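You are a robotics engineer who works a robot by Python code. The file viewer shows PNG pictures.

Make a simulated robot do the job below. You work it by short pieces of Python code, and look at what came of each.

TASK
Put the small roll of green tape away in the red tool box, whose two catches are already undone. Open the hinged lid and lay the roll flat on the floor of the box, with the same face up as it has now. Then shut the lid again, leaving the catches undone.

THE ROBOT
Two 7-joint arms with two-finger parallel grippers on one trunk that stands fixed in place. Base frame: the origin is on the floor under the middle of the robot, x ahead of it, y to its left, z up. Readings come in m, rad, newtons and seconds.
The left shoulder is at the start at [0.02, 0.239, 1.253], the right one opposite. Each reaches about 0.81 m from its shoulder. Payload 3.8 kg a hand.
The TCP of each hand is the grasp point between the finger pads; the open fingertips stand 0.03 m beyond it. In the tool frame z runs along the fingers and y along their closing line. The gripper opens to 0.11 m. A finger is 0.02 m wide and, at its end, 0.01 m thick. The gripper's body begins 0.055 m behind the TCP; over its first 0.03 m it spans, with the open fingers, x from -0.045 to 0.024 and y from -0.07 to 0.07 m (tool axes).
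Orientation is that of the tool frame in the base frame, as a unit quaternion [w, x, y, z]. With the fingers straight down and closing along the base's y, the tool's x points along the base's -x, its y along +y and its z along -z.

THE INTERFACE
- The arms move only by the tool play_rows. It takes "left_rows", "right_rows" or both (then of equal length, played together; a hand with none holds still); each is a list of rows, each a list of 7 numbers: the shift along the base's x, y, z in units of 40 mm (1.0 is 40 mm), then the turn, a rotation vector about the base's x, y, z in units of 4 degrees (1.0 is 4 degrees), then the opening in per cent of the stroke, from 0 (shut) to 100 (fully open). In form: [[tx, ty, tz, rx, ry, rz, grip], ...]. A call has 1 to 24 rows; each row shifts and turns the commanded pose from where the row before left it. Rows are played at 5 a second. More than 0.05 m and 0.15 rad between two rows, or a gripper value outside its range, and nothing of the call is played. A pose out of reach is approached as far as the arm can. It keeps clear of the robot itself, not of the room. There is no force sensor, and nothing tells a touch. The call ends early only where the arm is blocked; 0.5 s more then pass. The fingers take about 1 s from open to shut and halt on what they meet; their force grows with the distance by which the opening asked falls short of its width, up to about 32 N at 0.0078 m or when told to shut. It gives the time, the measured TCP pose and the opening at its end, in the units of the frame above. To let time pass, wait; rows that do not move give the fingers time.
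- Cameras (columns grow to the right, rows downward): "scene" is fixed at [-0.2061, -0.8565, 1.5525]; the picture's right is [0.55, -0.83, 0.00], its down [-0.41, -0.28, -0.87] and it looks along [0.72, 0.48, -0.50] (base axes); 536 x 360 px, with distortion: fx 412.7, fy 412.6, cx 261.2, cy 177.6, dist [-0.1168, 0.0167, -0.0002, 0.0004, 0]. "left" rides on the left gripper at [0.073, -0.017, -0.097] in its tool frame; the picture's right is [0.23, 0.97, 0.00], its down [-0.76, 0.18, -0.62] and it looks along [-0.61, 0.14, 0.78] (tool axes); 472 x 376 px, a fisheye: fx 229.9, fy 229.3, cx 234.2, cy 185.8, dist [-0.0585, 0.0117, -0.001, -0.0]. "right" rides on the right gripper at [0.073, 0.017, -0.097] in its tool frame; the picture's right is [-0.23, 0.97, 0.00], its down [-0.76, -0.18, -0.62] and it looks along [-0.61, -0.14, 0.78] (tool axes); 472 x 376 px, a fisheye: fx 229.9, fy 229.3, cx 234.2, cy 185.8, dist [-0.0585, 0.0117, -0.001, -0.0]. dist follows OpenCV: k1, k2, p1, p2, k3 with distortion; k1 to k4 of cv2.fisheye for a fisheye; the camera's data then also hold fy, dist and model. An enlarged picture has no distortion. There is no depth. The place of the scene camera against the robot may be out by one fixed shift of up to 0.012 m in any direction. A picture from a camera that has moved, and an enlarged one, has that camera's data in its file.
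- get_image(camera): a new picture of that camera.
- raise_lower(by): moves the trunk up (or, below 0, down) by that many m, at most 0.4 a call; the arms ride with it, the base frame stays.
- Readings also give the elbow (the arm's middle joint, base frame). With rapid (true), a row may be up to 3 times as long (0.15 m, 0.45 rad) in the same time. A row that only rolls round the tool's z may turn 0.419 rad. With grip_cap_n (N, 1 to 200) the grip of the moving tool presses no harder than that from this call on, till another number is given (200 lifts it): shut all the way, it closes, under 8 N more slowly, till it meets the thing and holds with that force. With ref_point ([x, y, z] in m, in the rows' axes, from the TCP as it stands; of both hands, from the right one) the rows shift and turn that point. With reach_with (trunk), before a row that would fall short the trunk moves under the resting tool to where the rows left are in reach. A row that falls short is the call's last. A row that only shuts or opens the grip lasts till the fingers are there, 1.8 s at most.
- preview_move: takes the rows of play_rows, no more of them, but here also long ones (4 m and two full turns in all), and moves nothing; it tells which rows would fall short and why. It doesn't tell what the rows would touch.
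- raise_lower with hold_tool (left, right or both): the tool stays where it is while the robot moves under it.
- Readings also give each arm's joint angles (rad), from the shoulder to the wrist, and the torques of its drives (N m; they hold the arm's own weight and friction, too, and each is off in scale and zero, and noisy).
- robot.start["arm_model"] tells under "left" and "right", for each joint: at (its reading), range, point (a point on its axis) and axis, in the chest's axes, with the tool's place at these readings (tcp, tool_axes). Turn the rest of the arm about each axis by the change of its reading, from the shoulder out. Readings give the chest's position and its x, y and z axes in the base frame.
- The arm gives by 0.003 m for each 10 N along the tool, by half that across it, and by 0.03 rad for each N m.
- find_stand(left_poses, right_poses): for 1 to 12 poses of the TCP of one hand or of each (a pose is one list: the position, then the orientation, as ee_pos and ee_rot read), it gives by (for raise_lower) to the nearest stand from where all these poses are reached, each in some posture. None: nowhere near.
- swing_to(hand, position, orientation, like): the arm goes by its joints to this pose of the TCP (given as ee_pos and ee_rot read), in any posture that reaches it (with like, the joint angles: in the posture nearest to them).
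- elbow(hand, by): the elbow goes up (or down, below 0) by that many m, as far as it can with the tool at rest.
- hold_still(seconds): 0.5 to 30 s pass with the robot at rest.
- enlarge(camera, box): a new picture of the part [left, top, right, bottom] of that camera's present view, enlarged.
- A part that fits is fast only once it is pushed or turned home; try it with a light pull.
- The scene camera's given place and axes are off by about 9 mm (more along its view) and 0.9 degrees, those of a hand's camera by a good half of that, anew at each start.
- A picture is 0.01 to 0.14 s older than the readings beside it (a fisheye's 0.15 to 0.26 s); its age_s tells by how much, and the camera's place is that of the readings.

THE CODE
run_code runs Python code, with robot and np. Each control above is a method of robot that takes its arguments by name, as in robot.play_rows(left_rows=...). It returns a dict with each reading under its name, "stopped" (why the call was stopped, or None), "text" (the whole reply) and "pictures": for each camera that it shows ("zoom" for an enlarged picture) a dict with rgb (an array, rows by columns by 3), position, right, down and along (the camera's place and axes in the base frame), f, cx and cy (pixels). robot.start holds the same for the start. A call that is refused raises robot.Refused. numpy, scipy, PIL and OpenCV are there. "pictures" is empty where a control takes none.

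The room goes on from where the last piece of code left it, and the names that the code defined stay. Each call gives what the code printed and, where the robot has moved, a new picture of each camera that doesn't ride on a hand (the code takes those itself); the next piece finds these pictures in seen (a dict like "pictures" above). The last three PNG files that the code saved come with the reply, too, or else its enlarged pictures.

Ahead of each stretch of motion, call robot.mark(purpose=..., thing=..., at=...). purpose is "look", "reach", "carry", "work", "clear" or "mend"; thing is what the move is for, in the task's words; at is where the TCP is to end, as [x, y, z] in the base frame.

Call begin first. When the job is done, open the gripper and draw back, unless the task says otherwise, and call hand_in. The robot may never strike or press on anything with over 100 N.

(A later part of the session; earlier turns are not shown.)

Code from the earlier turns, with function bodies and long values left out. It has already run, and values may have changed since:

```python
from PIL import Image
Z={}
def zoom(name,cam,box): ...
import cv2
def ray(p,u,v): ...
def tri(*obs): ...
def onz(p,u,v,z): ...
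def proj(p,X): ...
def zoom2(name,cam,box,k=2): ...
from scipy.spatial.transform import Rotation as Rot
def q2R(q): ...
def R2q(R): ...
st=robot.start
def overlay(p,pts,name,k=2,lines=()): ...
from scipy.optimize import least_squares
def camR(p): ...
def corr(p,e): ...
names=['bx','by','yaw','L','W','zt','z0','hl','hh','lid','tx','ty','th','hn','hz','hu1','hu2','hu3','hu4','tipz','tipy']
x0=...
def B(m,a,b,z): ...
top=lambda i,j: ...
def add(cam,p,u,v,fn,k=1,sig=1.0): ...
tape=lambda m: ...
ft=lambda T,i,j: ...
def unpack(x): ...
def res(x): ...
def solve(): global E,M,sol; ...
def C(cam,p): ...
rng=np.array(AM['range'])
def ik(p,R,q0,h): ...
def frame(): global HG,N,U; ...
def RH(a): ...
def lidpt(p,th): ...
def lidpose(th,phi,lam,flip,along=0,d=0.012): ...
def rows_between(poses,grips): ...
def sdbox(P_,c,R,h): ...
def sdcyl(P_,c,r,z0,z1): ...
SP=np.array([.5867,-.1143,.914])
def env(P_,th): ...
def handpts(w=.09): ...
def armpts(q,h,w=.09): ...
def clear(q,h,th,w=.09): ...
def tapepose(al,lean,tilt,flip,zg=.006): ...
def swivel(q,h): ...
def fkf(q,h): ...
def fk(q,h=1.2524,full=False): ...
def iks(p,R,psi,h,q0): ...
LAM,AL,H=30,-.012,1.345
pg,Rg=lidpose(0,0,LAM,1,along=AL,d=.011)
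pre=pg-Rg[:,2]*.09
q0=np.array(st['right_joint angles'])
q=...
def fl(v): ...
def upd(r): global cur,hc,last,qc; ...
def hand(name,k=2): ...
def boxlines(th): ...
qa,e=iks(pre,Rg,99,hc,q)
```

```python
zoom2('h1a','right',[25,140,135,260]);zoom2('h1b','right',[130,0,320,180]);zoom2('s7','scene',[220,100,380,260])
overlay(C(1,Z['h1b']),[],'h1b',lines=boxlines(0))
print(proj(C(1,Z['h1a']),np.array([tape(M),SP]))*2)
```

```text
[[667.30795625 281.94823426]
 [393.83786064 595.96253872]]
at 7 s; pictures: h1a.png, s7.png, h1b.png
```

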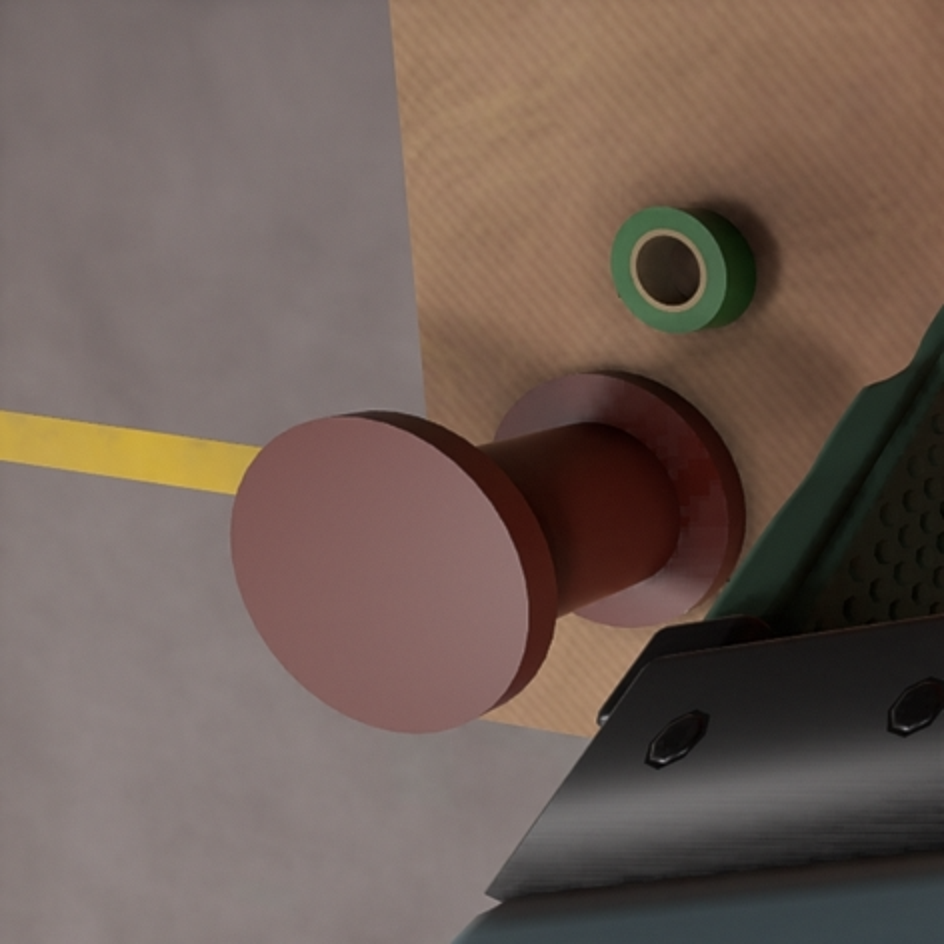

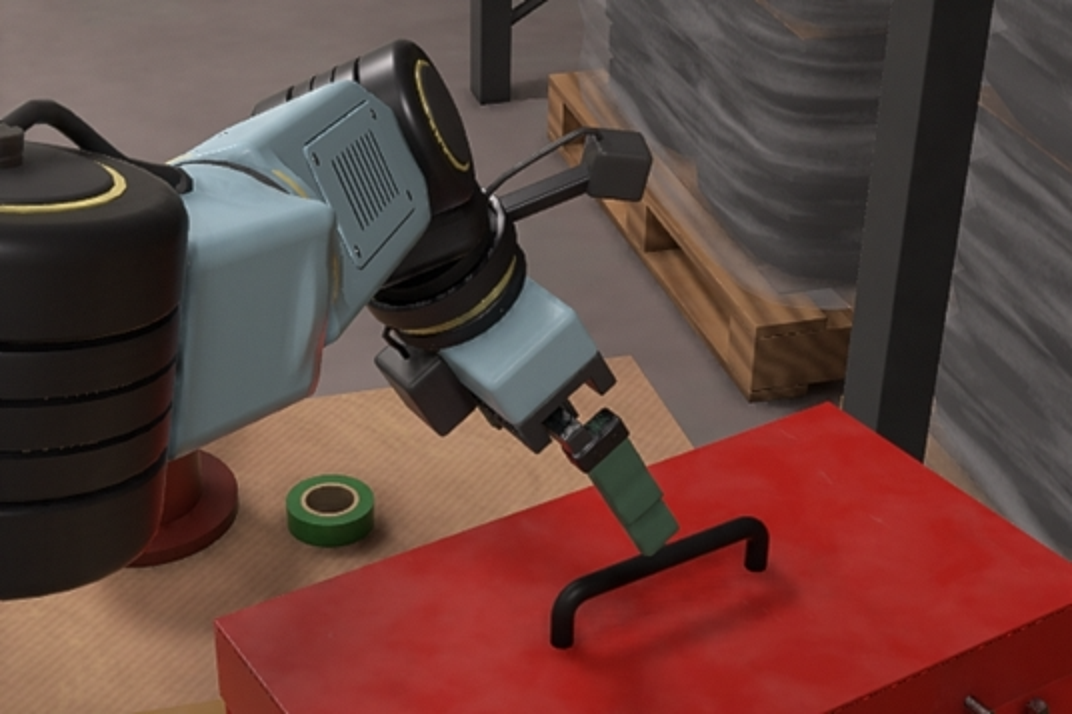

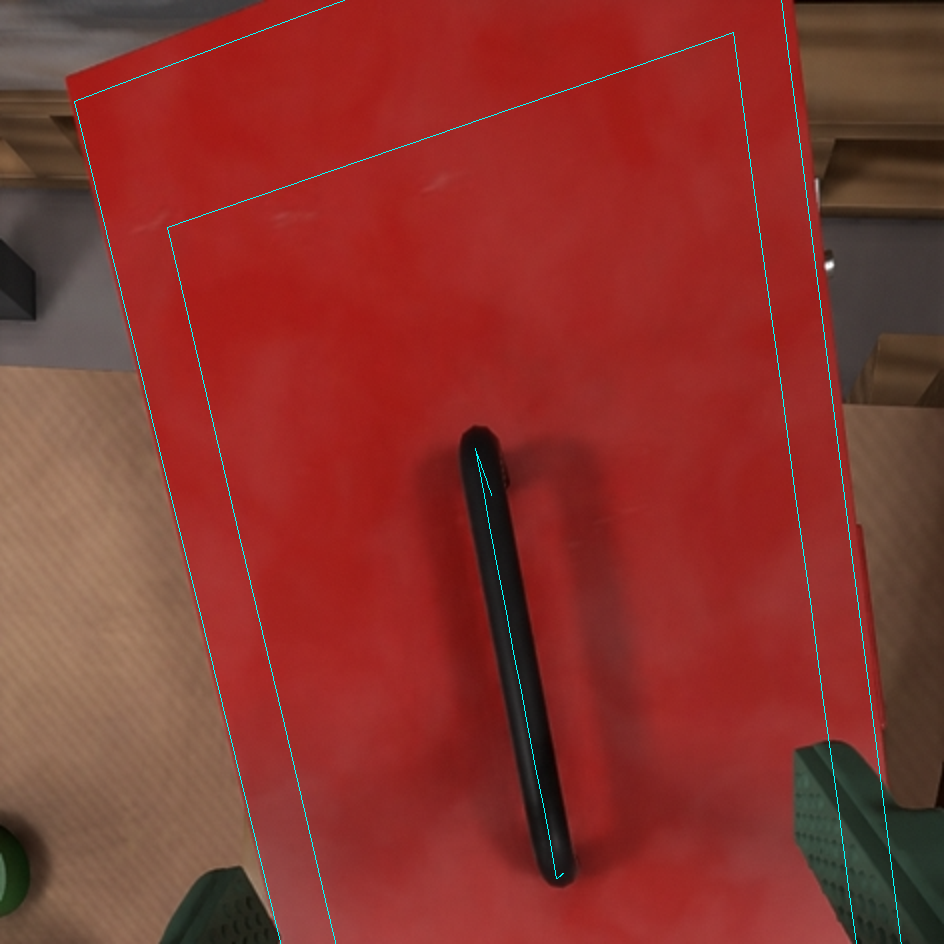

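```python
T1=cur
add(1,Z['h1b'],66,77,top(1,1),2,1.5);add(1,Z['h1a'],668,270,tape,2,1.5)
add(0,Z['s7'],833,403,top(1,1),2,1.5);add(0,Z['s7'],215,620,top(-1,1),2,1.5);add(0,Z['s7'],330.5,498,tape,2,1)
def free(k,v): names.append(k);x0[k]=v;return k
def online(cam,p,u,v,fn,k,sig,v0):
    nm=free('s%d'%len(names),v0);add(cam,p,u,v,lambda m:fn(m,m[nm]),k,sig)
for u,v,s0 in[(793,0,.17),(843,403,.06),(882,745,-.03)]: online(1,Z['h1b'],u,v,lambda m,s:B(m,s,-m['W']/2,m['zt']),2,1.5,s0)
online(1,Z['h1b'],136,372,lambda m,s:B(m,s,m['W']/2,m['zt']),2,1.5,.1)
online(1,Z['h1b'],268,0,lambda m,s:B(m,m['L']/2,s,m['zt']),2,1.5,.04)
bar=lambda m,s:B(m,s,0,m['zt']+m['hh'])
online(1,Z['h1b'],489,510,bar,2,1,.04);online(1,Z['h1b'],544,810,bar,2,1,-.04)
online(0,Z['s5'],330,349,bar,2,1,-.03);online(0,Z['s5'],600,246,bar,2,1,.04)
add(0,Z['s7'],648,556,lambda m:T1[0]+T1[1]@[-.01,.064,.03],2,2.5);add(0,Z['s7'],680,531,lambda m:T1[0]+T1[1]@[.01,.064,.03],2,2.5)
for k,v in(('sx',.587),('sy',-.114),('sz',.914),('sr',.07)): free(k,v)
rim=lambda m,a:np.array([m['sx']+m['sr']*np.cos(a),m['sy']+m['sr']*np.sin(a),m['sz']])
def addrim(cam,p,uvs,k,sig):
    for u,v in uvs:
        X=onz(C(cam,p),u/k,v/k,.914)-SP;online(cam,p,u,v,rim,k,sig,np.arctan2(X[1],X[0]))
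addrim(1,Z['h1a'],[(231,545),(340,417),(528,605),(420,733)],2,1.5)
addrim(0,Z['s3'],[(68,116),(185,55),(274,99),(158,161)],1,1.5)
addrim(2,Z['l3'],[(748,680),(900,469),(900,921)],2,2)
solve();frame()
```

```text
{'bx': (0.4815, 0.0007), 'by': (-0.5623, 0.0004), 'yaw': (-0.4882, 0.0026), 'L': (0.3997, 0.0011), 'W': (0.2069, 0.0007), 'zt': (0.9744, 0.0014), 'z0': (0.8009, 0.0023), 'hl': (0.0602, 0.0004), 'hh': (0.0287, 0.0006), 'lid': (0.0482, 0.0013), 'tx': (0.6525, 0.0015), 'ty': (-0.2377, 0.001), 'th': (0.0204, 0.0017), 'hn': (0.0047, 0.0011), 'hz': (-0.0003, 0.0019), 'hu1': (-0.1433, 0.0018), 'hu2': (-0.0935, 0.0021), 'hu3': (0.0951, 0.0031), 'hu4': (0.1459, 0.0035), 'tipz': (0.0295, 0.0009), 'tipy': (0.0553, 0.0003), 's21': (0.1562, 0.001), 's22': (0.0552, 0.001), 's23': (-0.0425, 0.0012), 's24': (0.1181, 0.001), 's25': (0.0379, 0.001), 's26': (0.0397, 0.0008), 's27': (-0.0426, 0.0009), 's28': (-0.0311, 0.0006), 's29': (0.0313, 0.0006), 'sx': (0.5945, 0.0014), 'sy': (-0.1134, 0.0013), 'sz': (0.9155, 0.0018), 'sr': (0.0699, 0.0005), 's34': (0.7091, 0.0232), 's35': (-0.6435, 0.0241), 's36': (-2.3573, 0.0223), 's37': (2.5482, 0.0256), 's38': (2.2979, 0.0344), 's39': (0.5531, 0.0183), 's40': (-0.9087, 0.0341), 's41': (-2.5733, 0.0166), 's42': (-1.5313, 0.0197), 's43': (-2.582, 0.0206), 's44': (-0.3864, 0.0216)}
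[[-0.0035  0.002   0.0083 -0.0017 -0.008   0.0284]
 [ 0.0021 -0.0017 -0.003  -0.0077  0.0008 -0.0028]
 [-0.003   0.0005  0.0023 -0.0053 -0.0122  0.0016]]
[0.7, -0.3, -0.8, -0.5, -0.2, -1.4, -0.5, -0.7, 1.0, 0.8, 0.1, 0.8, 0.1, -0.7, -0.7, -0.2, 0.9, -0.8, -0.6, 1.1, -0.6, 0.3, 3.8, 2.4, -1.3, -0.5, -1.9, -0.1, 0.7, -0.2, 0.3, -0.1, 0.8, 1.2, 0.2, 0.3, -0.6, -1.8, 2.2, -0.1, -0.7, 1.1, -1.2, -1.1, 1.1, 0.2, 0.3, 0.3, -0.2, -0.1, 0.3, -0.2, 2.3, -0.2, -0.1, -0.2, -0.2, -0.1, 0.2, -0.6, 0.1, 0.0, -1.2, -0.3, 0.5, 0.2, 0.4, 0.1, 0.4, 0.4, 0.5, 0.1, -1.3, -0.2, 0.5, 0.0, 0.2, -0.7, -0.6, -0.0, -0.3, 0.6, 0.5, -1.0, 0.4, -0.0, -0.5, -0.1, -0.7, 1.3, 0.4, 0.1, -0.3, 0.3, -1.5, -0.1, 0.1, 0.1, -0.1, 0.5, -0.7, 0.1, -0.9, 0.1, -0.1, 0.0, 1.1, -0.2, -0.0, -0.0, -0.2, 0.0, 0.6, -0.1, 0.0, 0.0, 0.0, 0.1, -0.4, 0.7, -0.2, -0.4, -0.1, 0.0, -0.0, -0.3, 0.2, -0.0, 0.0, 0.6, -0.2, -0.0, 0.0, 0.5, 0.1, -0.0, -0.0, -0.1, -1.0, -0.0, 0.4, 1.3, 0.4, -0.8]
at 7 s; pictures: none, as the robot has not moved
```

```python
SP=np.array([M['sx'],M['sy'],M['sz']]);TP=np.array([M['tx'],M['ty'],M['z0']])
cmd=(pre,Rg)
def go(poses,grips,**kw):
    global cmd
    rows=rows_between([cmd]+poses,grips);r=robot.play_rows(right_rows=rows,**kw);cmd=poses[-1];upd(r)
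    print(' err',(cur[0]-cmd[0]).round(4),np.degrees(Rot.from_matrix(cur[1]@cmd[1].T).as_rotvec()).round(2));return r
def interp(a,b,fr):
    rv=Rot.from_matrix(b[1]@a[1].T).as_rotvec()
    return [(a[0]+(b[0]-a[0])*s,Rot.from_rotvec(rv*s).as_matrix()@a[1]) for s in fr]
G0=lidpose(0,0,LAM,1,along=AL,d=.011)
robot.mark(purpose='reach',thing='handle of the tool box lid',at=fl(G0[0]))
go(interp(cmd,G0,[.2,.45,.7,.9,1]),[80,60,42,32,30])
go([G0],[0],grip_cap_n=15)
hand('h2');zoom2('s8','scene',[280,170,380,260])
```

```text
t 8.5 stopped None tcp [ 0.4635 -0.553   1.0194] z [ 0.444 -0.234 -0.865] y [-0.468 -0.884 -0.001] w 0.0327 
 q [ 0.806  1.344 -1.157  1.59  -2.187  0.88   0.949] h 1.3453 elbow [0.0983, -0.5466, 1.2868] psi 98 tau [9.6, 11.71, 7.2, 0.65, -0.35, -0.29, -0.1]
 err [ 0.001  -0.0008 -0.0001] [ 0.02 -0.11  0.06]
t 10.0 stopped None tcp [ 0.4619 -0.5541  1.0198] z [ 0.441 -0.236 -0.866] y [-0.47  -0.883  0.001] w 0.0122 
 q [ 0.806  1.344 -1.157  1.59  -2.192  0.885  0.955] h 1.3453 elbow [0.0983, -0.5466, 1.2868] psi 98 tau [9.19, 9.64, 6.96, 2.11, -0.07, -0.5, -0.05]
 err [-0.0006 -0.0019  0.0003] [-0.03  0.02 -0.08]
at 10 s; pictures: scene, h2.png, s8.png
```

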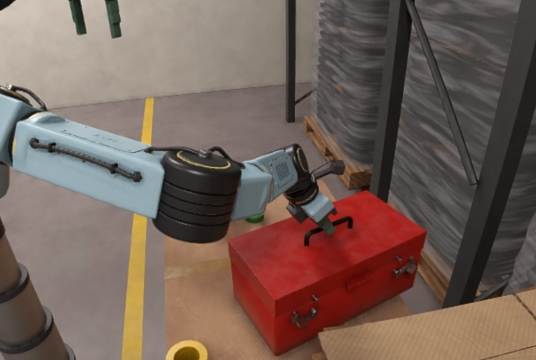

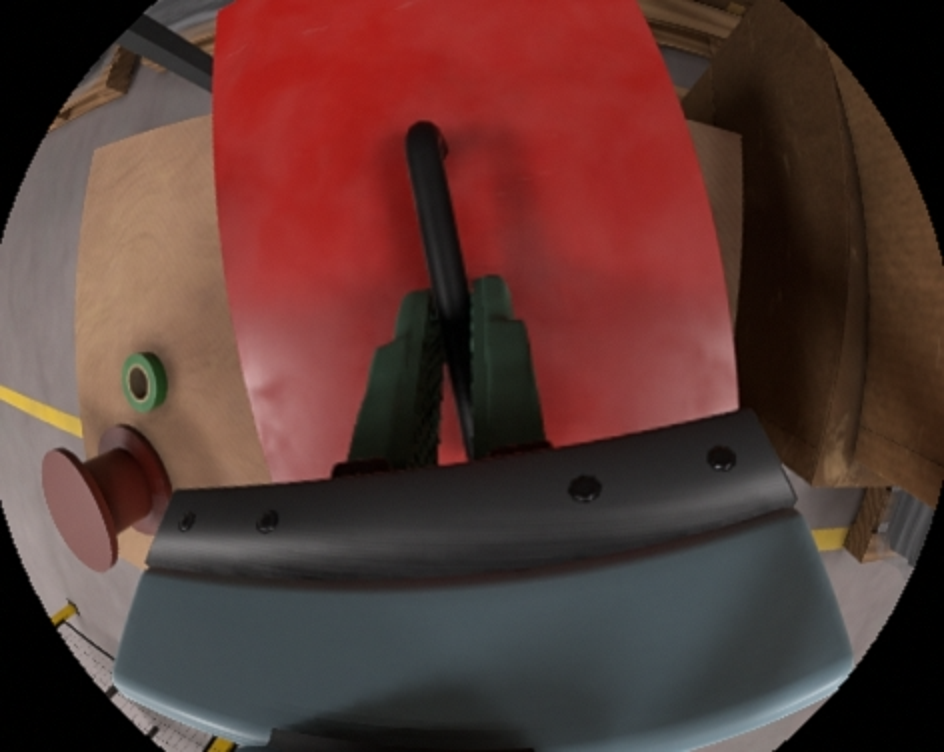

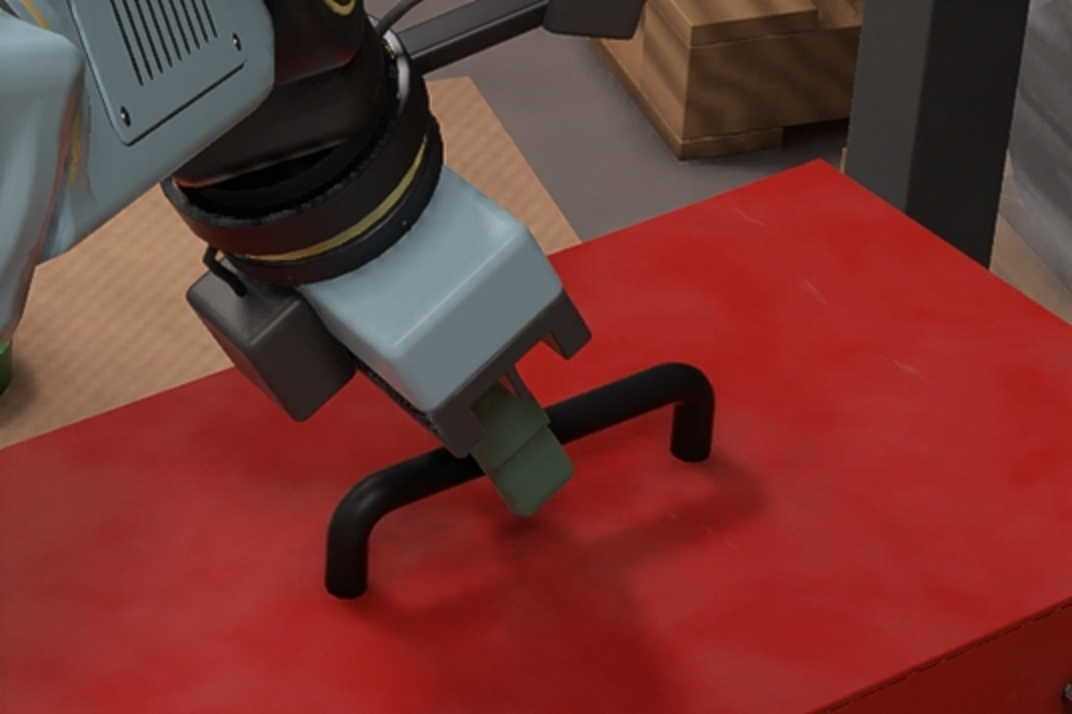

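```python
OFF=-0.002*N
def arc(th,dl=36):
    p,R=lidpose(th,th-dl*min(1,th/95),LAM,1,along=AL,d=.011);return p+OFF,R
ths=[2,6,11,17,23,29,35,41,47,53,58,60]
print(robot.preview_move(right_rows=rows_between([cmd]+[arc(t) for t in ths+[70,80,90,100,108]],[0]*17))['text'])
robot.mark(purpose='work',thing='lid of the red tool box',at=fl(arc(100)[0]))
go([arc(t) for t in ths],[0]*len(ths))
print(clear(qc,hc,60,.012))
hand('h3');overlay(C(1,Z['h3']),[],'h3',lines=boxlines(60))
zoom2('s9','scene',[200,110,460,360]);overlay(C(0,Z['s9']),[],'s9',lines=boxlines(60))
```

```text
every row is in reach
t 12.8 stopped None tcp [ 0.5235 -0.4405  1.0725] z [ 0.199 -0.7   -0.686] y [-0.377 -0.7    0.606] w 0.0121 
 q [ 1.147  0.85  -1.379  1.513 -2.595  1.74   0.955] h 1.3451 elbow [0.2371, -0.4623, 1.2544] psi 85 tau [13.26, 3.26, 6.44, 2.28, -0.3, -0.09, -0.12]
 err [ 0.0005 -0.0021  0.0013] [-0.2  -0.31 -0.04]
{'arm-lid': 0.062, 'hand-lid': 0.011, 'hand-handle': -0.002}
at 13 s; pictures: scene, h3.png, s9.png
```

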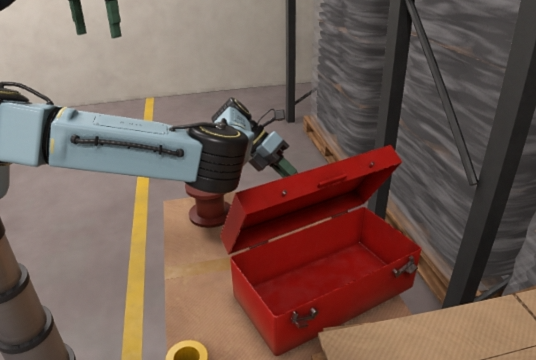

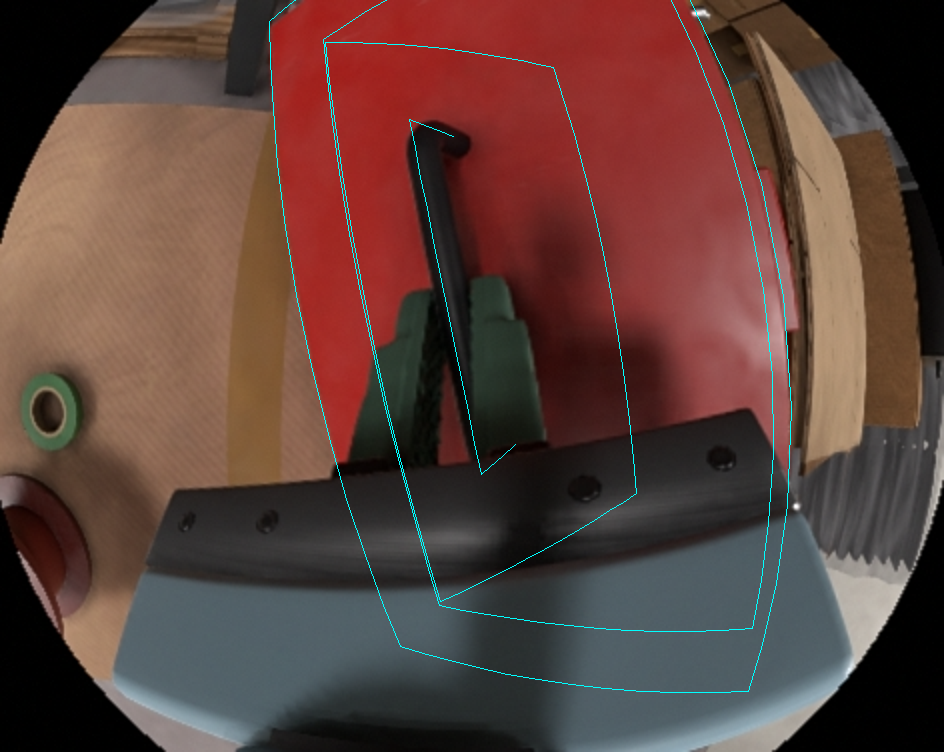

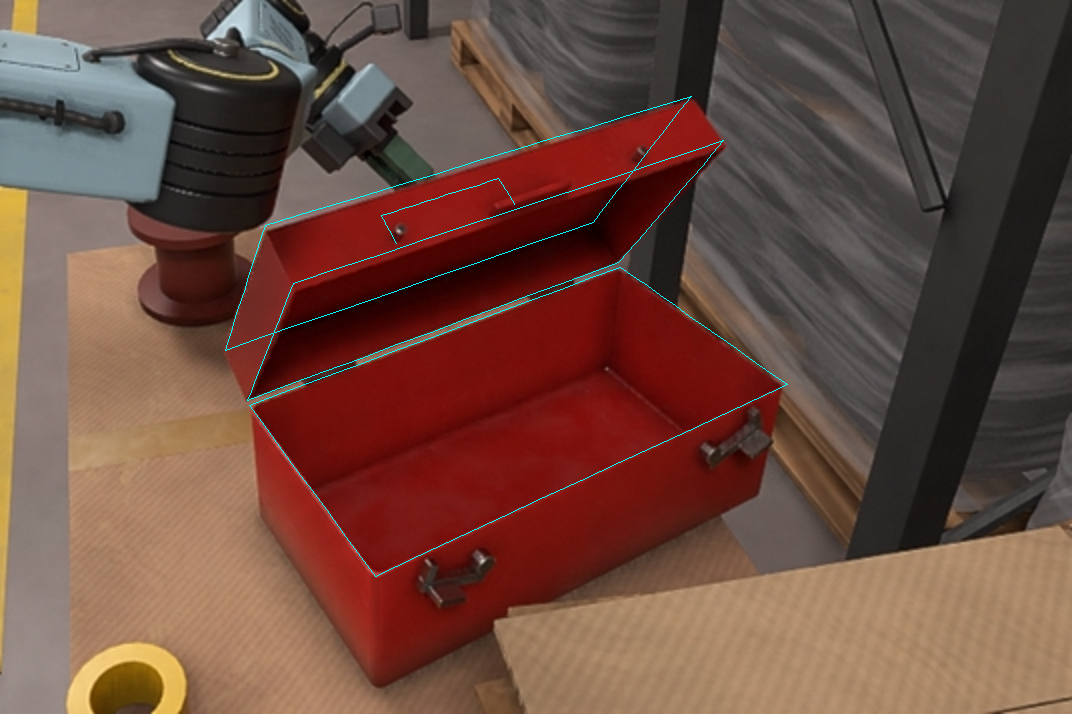

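```python
def track(q,h,poses,sub=3,Wt=np.ones(7)):
    out=[];q=q.copy()
    for p,R in poses:
        for it in range(sub+6):
            a,b,J,A=fkf(q,h);Jm=np.vstack([np.cross(A,a-J).T,A.T])
            e=np.r_[p-a,Rot.from_matrix(R@b.T).as_rotvec()]/max(1,sub-it)
            Jw=Jm/Wt;q=np.clip(q+(Jw.T@np.linalg.solve(Jw@Jw.T+1e-5*np.eye(6),e))/Wt,rng[:,0]+.02,rng[:,1]-.02)
        out.append(q.copy())
    return out
qs=track(np.array([0.806,1.344,-1.157,1.59,-2.192,0.885,0.955]),1.345,[arc(t) for t in ths]);print(qs[-1].round(2),swivel(qs[-1],1.345))
t2=list(range(64,113,4))
for psi in(85,110,125):
    q,e=iks(*cur,psi,hc,qc);print(psi,q.round(2),'dz',(fk(q,hc,True)[2][3]-fk(qc,hc,True)[2][3]).round(3))
    for t,q in list(zip(t2,track(q,hc,[arc(t) for t in t2])))[2::2]: print('  ',t,q.round(2),round(swivel(q,hc)),clear(q,hc,t,.012).get('arm-lid'))
```

```text
[ 1.1   0.84 -1.31  1.51 -2.63  1.76  0.93] 82.385386709881
85 [ 1.14  0.85 -1.37  1.51 -2.6   1.74  0.95] dz [-0.001 -0.001 -0.   ]
   72 [ 1.16  0.71 -1.44  1.39 -2.65  1.82  0.92] 85 0.039
   80 [ 1.17  0.62 -1.48  1.28 -2.69  1.85  0.9 ] 86 0.028
   88 [ 1.17  0.52 -1.53  1.16 -2.72  1.87  0.88] 87 0.02
   96 [ 1.16  0.41 -1.58  1.   -2.75  1.86  0.84] 88 0.014
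   104 [ 1.14  0.25 -1.65  0.74 -2.79  1.83  0.78] 91 0.014
   112 [ 1.08 -0.03 -1.71  0.21 -2.84  1.65  0.67] 94 0.04
110 [ 1.57  0.82 -2.02  1.51 -2.27  1.54  1.19] dz [0.024 0.006 0.078]
   72 [ 1.53  0.66 -2.05  1.39 -2.26  1.62  1.17] 112 None
   80 [ 1.5   0.56 -2.07  1.28 -2.26  1.66  1.14] 114 0.072
   88 [ 1.46  0.46 -2.09  1.16 -2.26  1.69  1.1 ] 116 0.06
   96 [ 1.4   0.34 -2.12  1.   -2.26  1.71  1.05] 118 0.049
   104 [ 1.31  0.19 -2.17  0.74 -2.28  1.72  0.94] 121 0.037
   112 [ 1.12 -0.05 -2.23  0.21 -2.32  1.62  0.72] 124 0.041
125 [ 1.77  0.72 -2.35  1.51 -2.1   1.38  1.3 ] dz [0.04  0.027 0.12 ]
   72 [ 1.7   0.56 -2.36  1.39 -2.06  1.47  1.27] 128 None
   80 [ 1.64  0.46 -2.36  1.28 -2.04  1.52  1.24] 130 None
   88 [ 1.58  0.37 -2.38  1.16 -2.02  1.56  1.19] 132 None
   96 [ 1.5   0.26 -2.39  1.   -2.02  1.6   1.12] 133 0.067
   104 [ 1.38  0.13 -2.43  0.74 -2.02  1.63  0.99] 136 0.05
   112 [ 1.14 -0.07 -2.49  0.21 -2.05  1.6   0.73] 139 0.041
at 13 s; pictures: none, as the robot has not moved
```

```python
upd(robot.elbow(hand='right',by=0.11))
print((cur[0]-cmd[0]).round(4))
t2=[63,68,74,80,86,91,95,96]
qq=track(qc,hc,[arc(t) for t in t2]);cl=[clear(q,hc,t,.012).get('arm-lid',.08) for t,q in zip(t2,qq)];print(cl)
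if min(cl)>.035:
    go([arc(t) for t in t2],[0]*len(t2))
    hand('h4');overlay(C(1,Z['h4']),[],'h4',lines=boxlines(95))
    zoom2('s10','scene',[200,110,460,360]);overlay(C(0,Z['s10']),[],'s10',lines=boxlines(95))
```

```text
t 14.6 stopped None tcp [ 0.5225 -0.439   1.071 ] z [ 0.193 -0.697 -0.691] y [-0.373 -0.704  0.605] w 0.0121 
 q [ 1.721  0.74  -2.281  1.511 -2.135  1.419  1.276] h 1.3458 elbow [0.2732, -0.4402, 1.3648] psi 122 tau [16.85, -2.84, 6.35, -2.41, -1.65, 0.51, -0.14]
[-0.0005 -0.0006 -0.0002]
[0.08, 0.08, 0.08, 0.08, 0.08, 0.072, 0.065, 0.063]
t 16.5 stopped None tcp [ 0.5605 -0.3672  1.0349] z [ 0.09  -0.896 -0.434] y [-0.24  -0.442  0.864] w 0.0121 
 q [ 1.443  0.316 -2.224  1.    -2.168  1.669  1.084] h 1.3452 elbow [0.3287, -0.3123, 1.2873] psi 124 tau [16.75, 1.51, 2.67, -2.97, -0.78, 0.74, -0.14]
 err [0.0002 0.0009 0.0013] [ 0.1  -0.27 -0.15]
at 17 s; pictures: scene, h4.png, s10.png
```

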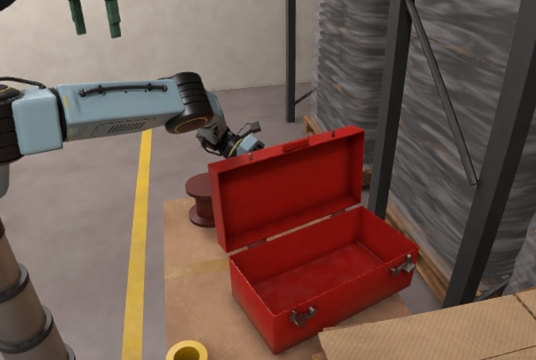

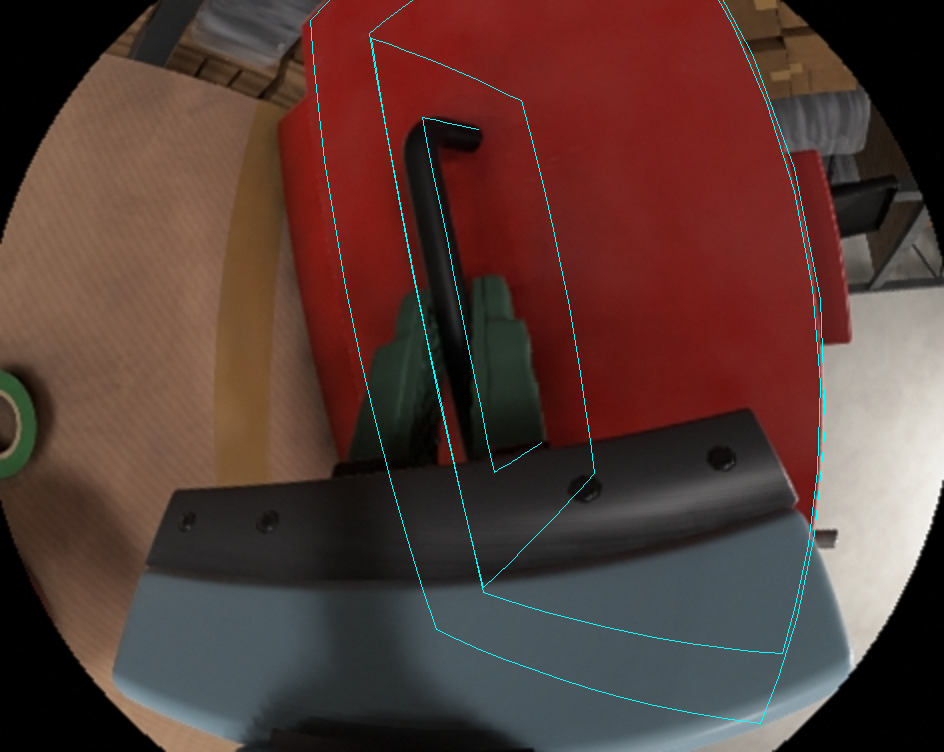

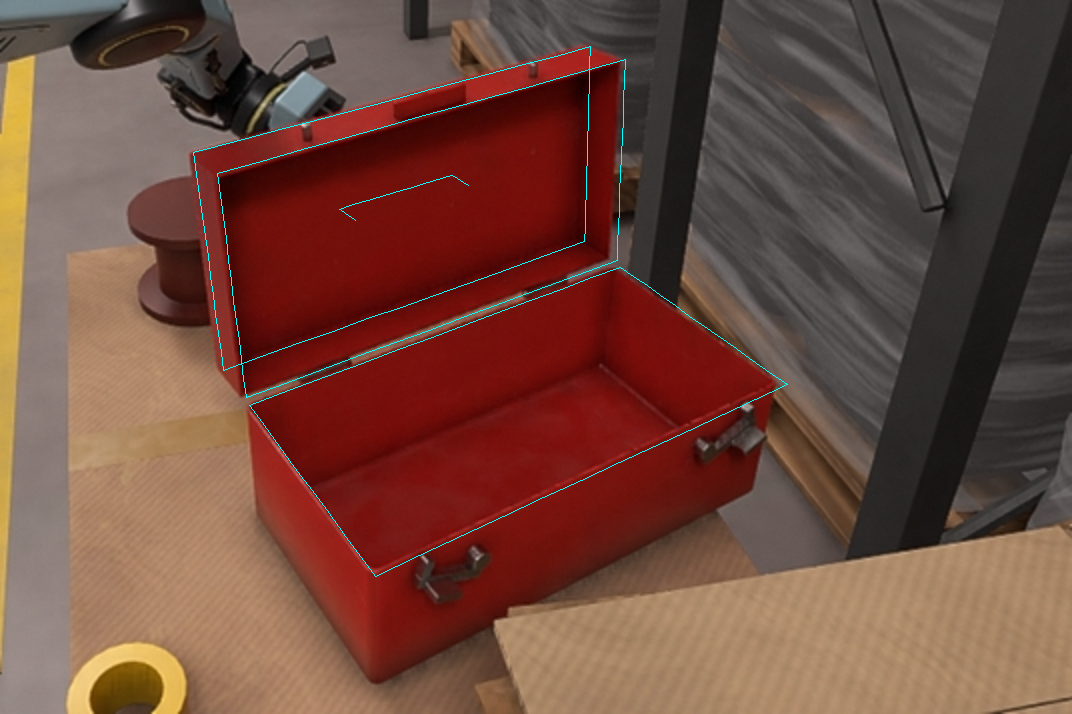

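```python
zoom2('s11','scene',[215,230,325,360]);zoom2('s12','scene',[335,190,435,300])
zoom2('l6','left',[20,10,170,190])
```

```text
at 17 s; pictures: s11.png, s12.png, l6.png
```

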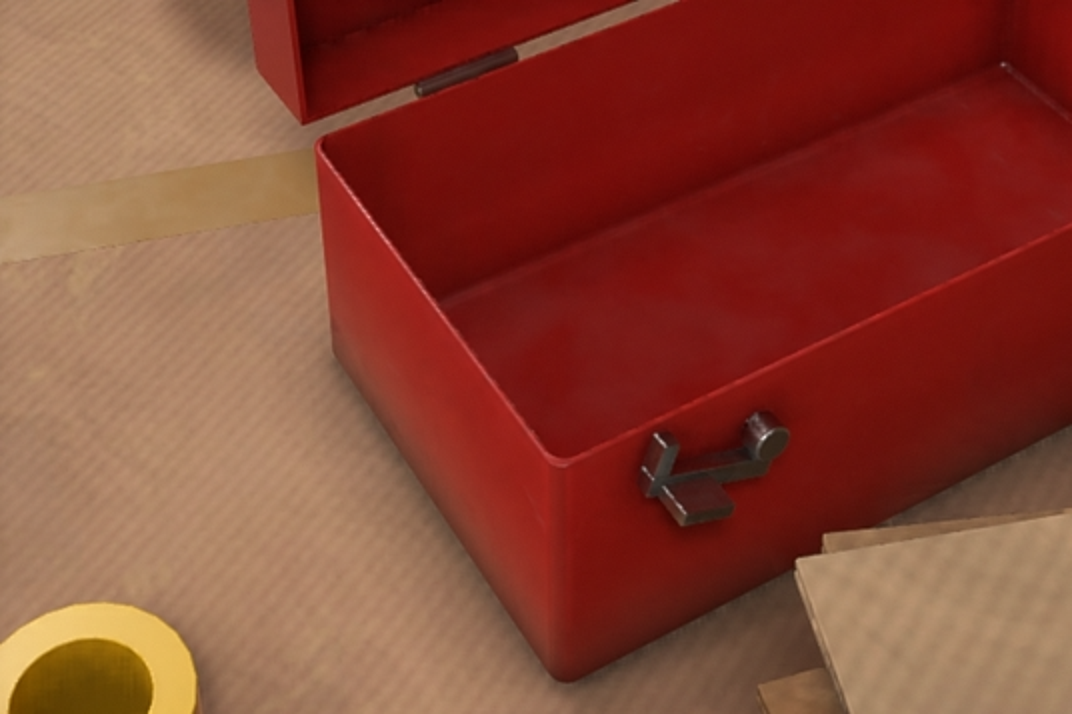

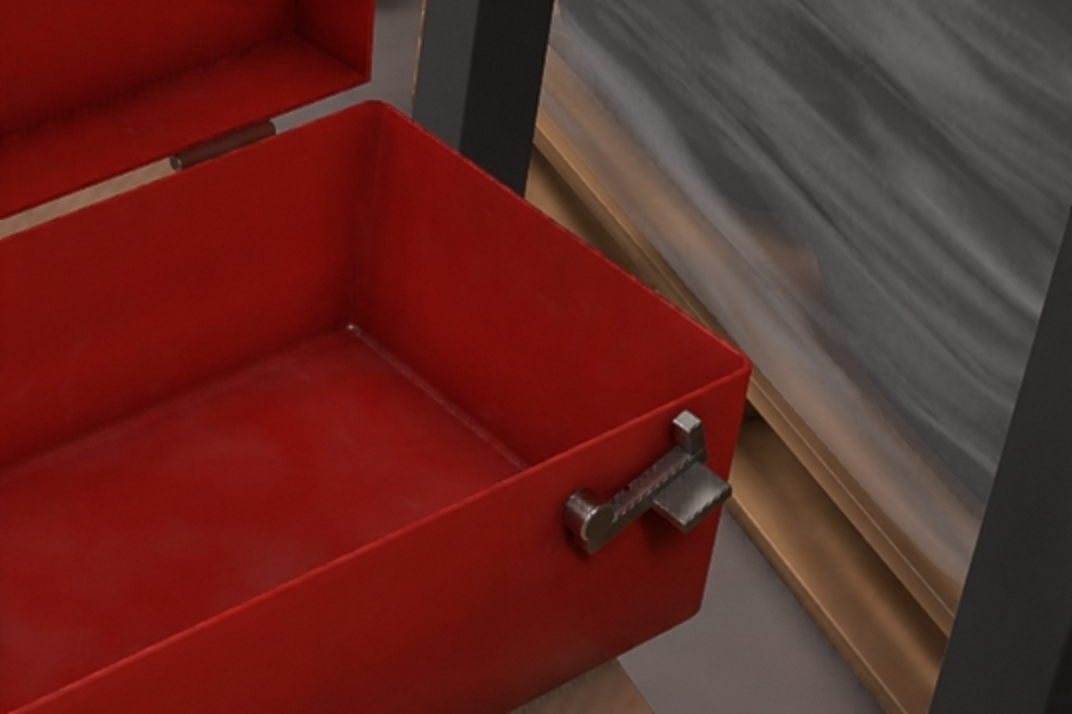

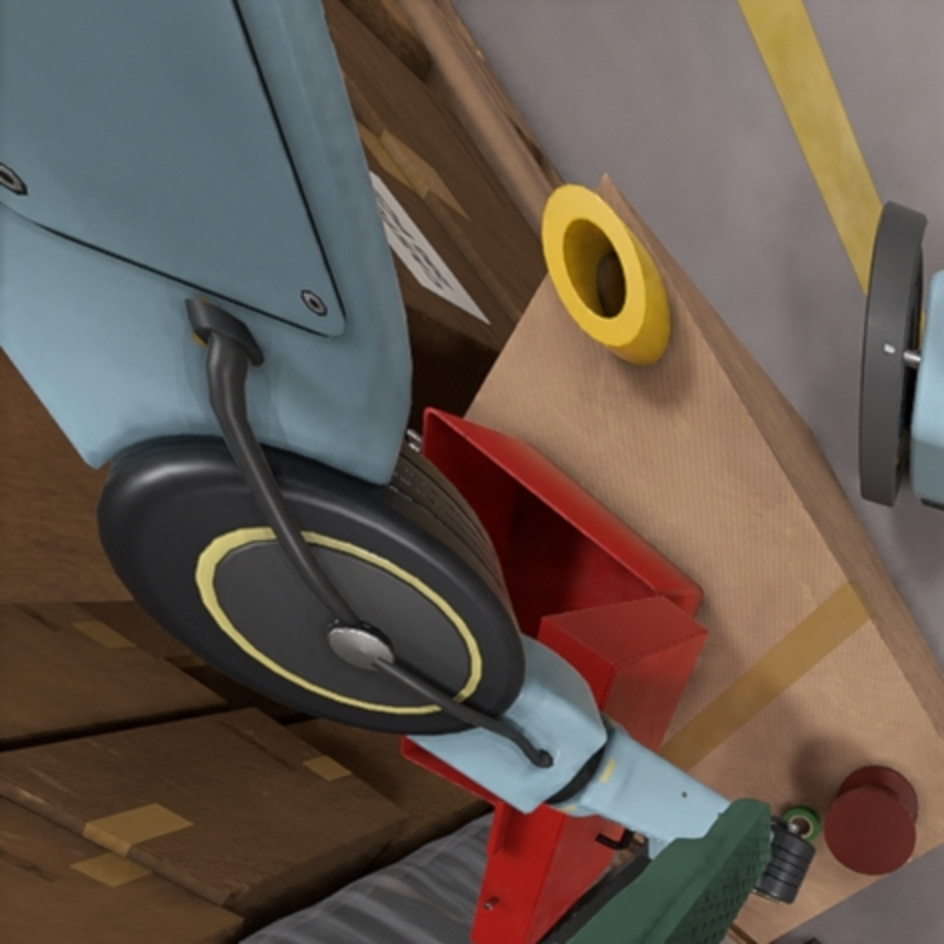

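```python
def match(a,b,u,v,r=14,s=10):
    A=cv2.resize(a['rgb'],None,fx=4,fy=4,interpolation=cv2.INTER_CUBIC);Bb=cv2.resize(b['rgb'],None,fx=4,fy=4,interpolation=cv2.INTER_CUBIC)
    u,v,r,s=int(u*4),int(v*4),r*4,s*4
    m=cv2.matchTemplate(Bb[v-r-s:v+r+s,u-r-s:u+r+s],A[v-r:v+r,u-r:u+r],cv2.TM_SQDIFF);y,x=np.unravel_index(m.argmin(),m.shape);return np.array([x-s,y-s])/4
zr=M['zt']-M['lid']
for nm,u,v,z in[('catch1',228,290,.9),('catch2',366,219,.9),('rim nf',188,288,zr),('bot nf',189,338,.8),('bot nb',131,258,.8),('rim nb',127,206,zr),('floor fb',304,185,.803)]:
    d=match(Z['s9'],Z['s10'],u,v,r=8,s=8);X=onz(C(0,Z['s9']),u,v,z);Y=onz(C(0,Z['s9']),u+d[0],v+d[1],z);print(nm,d,'du dn',((Y-X)@U).round(4),((Y-X)@N).round(4))
print('start vs 60:',match(Z['s1'],Z['s1'],220,268))
for nm,(u,v),(u2,v2) in[('pivot1',(129,201),(770,437))]:
    print(onz(C(0,Z['s2']),u,v,.905),onz(C(0,Z['s11']),u2/2,v2/2,.905))
def lidc(i,j,k,th,dx): return lidpt(B(M,i*M['L']/2,j*M['W']/2,M['zt']-k*M['lid']),th)+dx
def fitlid(obs,x0_=(95,0,0,0)):
    def f(x):
        Rz=Rot.from_rotvec([0,0,x[3]]).as_matrix();c=B(M,0,0,0)
        return np.concatenate([proj(C(cam,p),c+Rz@(lidc(*ijk,x[0],0)-c)+x[1]*U+x[2]*N)[0]-(np.array(uv)-.5)/2 for cam,p,uv,ijk in obs])
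    s=least_squares(f,x0_,x_scale=[1,.003,.003,.01]);print(s.x.round(4),s.fun.round(1));return s.x
fitlid([(0,Z['s11'],(303,124),(-1,1,1)),(0,Z['s11'],(257,68),(-1,1,0)),(0,Z['s12'],(370,80),(1,1,1)),(0,Z['s10'],(192,152),(-1,-1,0)),(0,Z['s10'],(621,58),(1,-1,1)),(2,Z['l6'],(709,631),(-1,1,0)),(2,Z['l6'],(613,665),(-1,-1,0)),(2,Z['l6'],(543,617),(-1,-1,1)),(2,Z['l6'],(659,595),(-1,1,1))])
```

```text
catch1 [-2. -2.] du dn -0.0004 0.0044
catch2 [-3.   -2.25] du dn -0.0002 0.0063
rim nf [-1.75 -1.75] du dn -0.0005 0.0038
bot nf [-1.75 -2.  ] du dn -0.0005 0.0044
bot nb [-2.   -1.75] du dn -0.0013 0.0056
rim nb [-2.25 -1.5 ] du dn -0.0017 0.0053
floor fb [-3.  -1.5] du dn -0.0021 0.0069
start vs 60: [0. 0.]
[ 0.3228 -0.6109  0.905 ] [ 0.3267 -0.6072  0.905 ]
[93.9906 -0.0025  0.0053  0.0064] [-0.3 -0.6  0.3  0.1  0.4 -0.5 -1.4  0.2 -0.3  0.7 -1.3 -0.9  0.4  1.  -1.4  0.2  1.3 -0.3]
at 17 s; pictures: none, as the robot has not moved
```

```python
M0=dict(M)
def shiftbox(x):
    d=x[1]*U+x[2]*N;M['bx']+=d[0];M['by']+=d[1];M['yaw']+=x[3];frame()
shiftbox([0,-.0015,.0055,.006])
OFF=np.zeros(3)
print('model tcp at 94',lidpose(94,60,LAM,1,along=AL,d=.011)[0]-cur[0])
p=(cmd[0]-cmd[1][:,1]*.0045,cmd[1])
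go([p],[20])
go([p],[20]) if last['right_gripper_width']<.02 else None
hand('h5');zoom2('s13','scene',[200,110,460,360]);overlay(C(0,Z['s13']),[],'s13',lines=boxlines(94))
print([match(Z['s10'],Z['s13'],u,v,8,12) for u,v in[(97,77),(310,30),(228,288)]])
```

```text
model tcp at 94 [-0.00083707  0.00379427  0.00166888]
t 17.3 stopped None tcp [ 0.5621 -0.3645  1.0299] z [ 0.094 -0.897 -0.432] y [-0.236 -0.442  0.866] w 0.0216 
 q [ 1.429  0.302 -2.225  0.977 -2.171  1.663  1.08 ] h 1.3452 elbow [0.3283, -0.3122, 1.2859] psi 124 tau [16.81, 2.39, 2.76, -2.16, -0.38, 0.93, 0.0]
 err [0.0008 0.0016 0.0002] [-0.04 -0.18  0.19]
[array([-2.25, -0.75]), array([-4.25, -1.25]), array([0., 0.])]
at 17 s; pictures: scene, h5.png, s13.png
```

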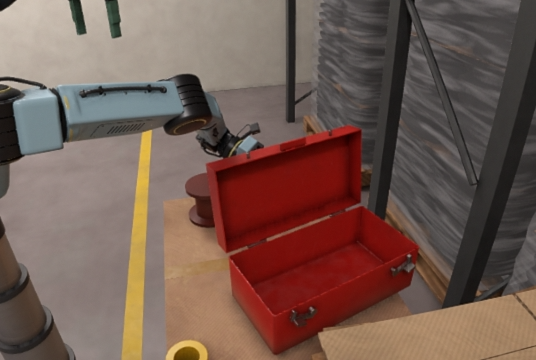

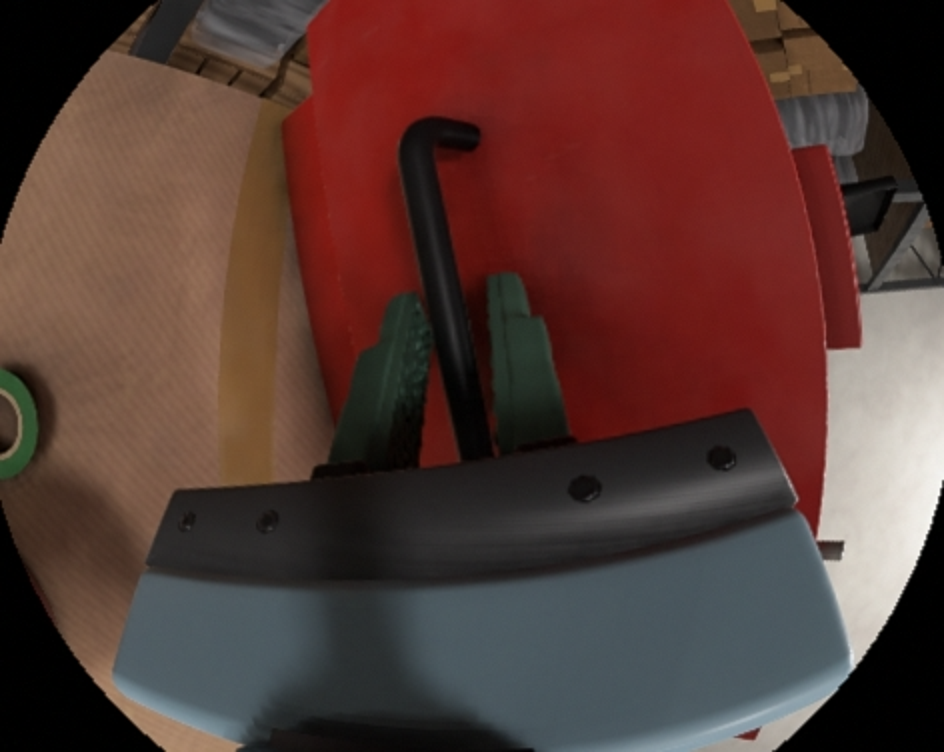

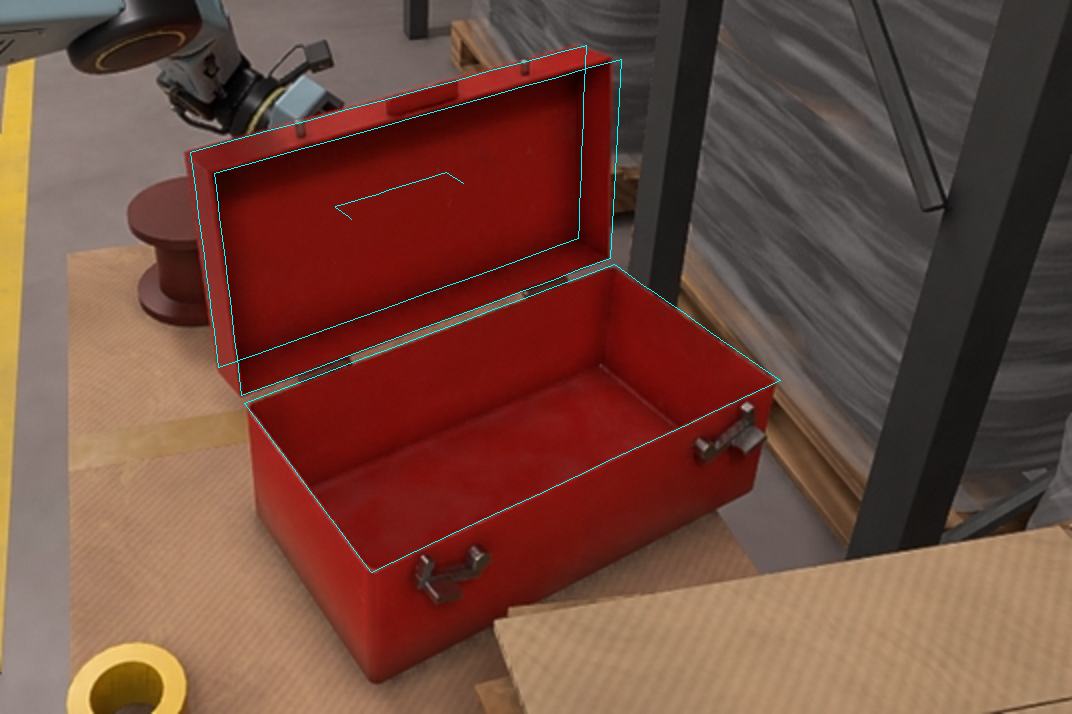

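```python
zoom2('h5a','right',[180,110,290,235])
zoom2('s14','scene',[200,110,460,360])
print([match(Z['s13'],Z['s14'],u,v,8,12) for u,v in[(95,77),(306,30),(228,288)]])
w=last['right_gripper_width'];T=cur
Ls=[]
for s_ in(-1,1):
    c=[T[0]+T[1]@np.array([x,s_*(w/2+.0003),z]) for x,z in((.01,0),(.01,.0295),(-.01,.0295),(-.01,0))];Ls+=list(zip(c[:-1],c[1:]))
overlay(C(1,Z['h5a']),[],'h5a',lines=Ls)
```

```text
[array([0., 0.]), array([0., 0.]), array([0., 0.])]
at 17 s; pictures: s14.png, h5a.png
```

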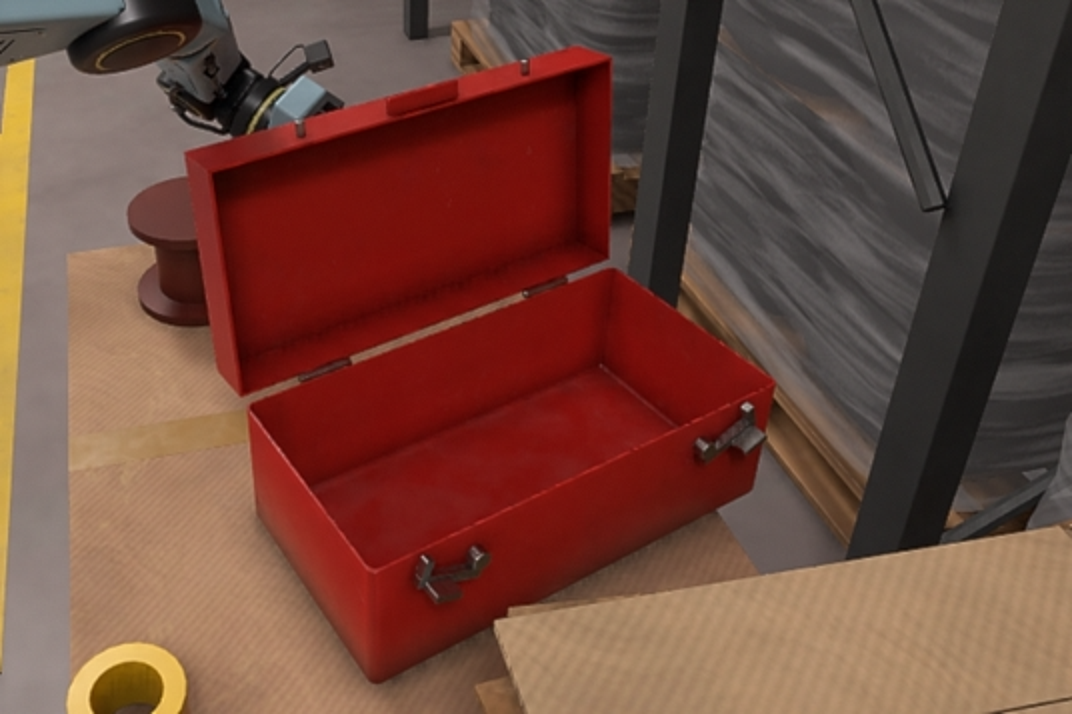

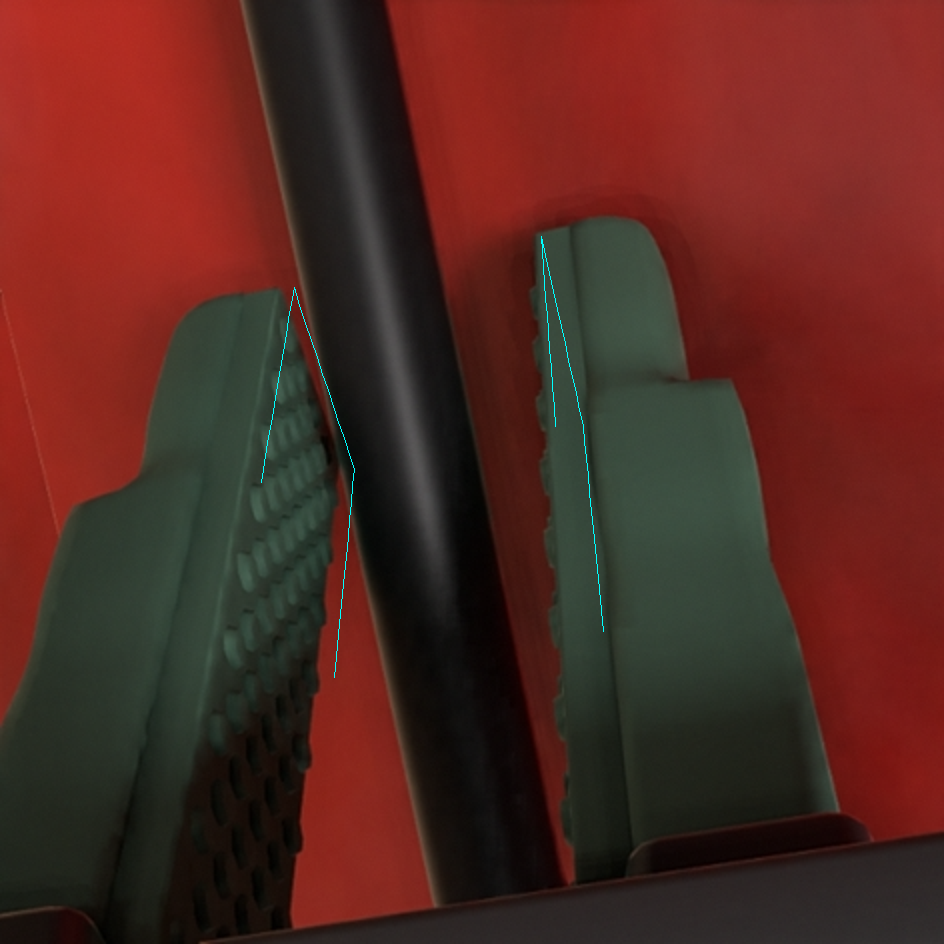

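```python
p=(cmd[0]-cmd[1][:,2]*.006,cmd[1])
robot.mark(purpose='clear',thing='lid of the red tool box',at=fl(p[0]))
go([p],[20])
zoom2('h6a','right',[180,110,290,235]);zoom2('s15','scene',[200,110,460,360])
print([match(Z['s14'],Z['s15'],u,v,8,12) for u,v in[(95,77),(306,30),(228,288)]])
```

```text
t 17.9 stopped None tcp [ 0.5621 -0.3605  1.0313] z [ 0.093 -0.896 -0.434] y [-0.235 -0.443  0.865] w 0.0216 
 q [ 1.433  0.297 -2.222  0.981 -2.166  1.672  1.082] h 1.3451 elbow [0.329, -0.3104, 1.282] psi 123 tau [18.68, 1.03, 3.42, -2.3, -0.83, 1.13, 0.03]
 err [ 0.0013  0.0002 -0.001 ] [ 0.06 -0.09  0.14]
[array([-0.75, -0.25]), array([-1.75, -0.5 ]), array([0., 0.])]
at 18 s; pictures: scene, h6a.png, s15.png
```

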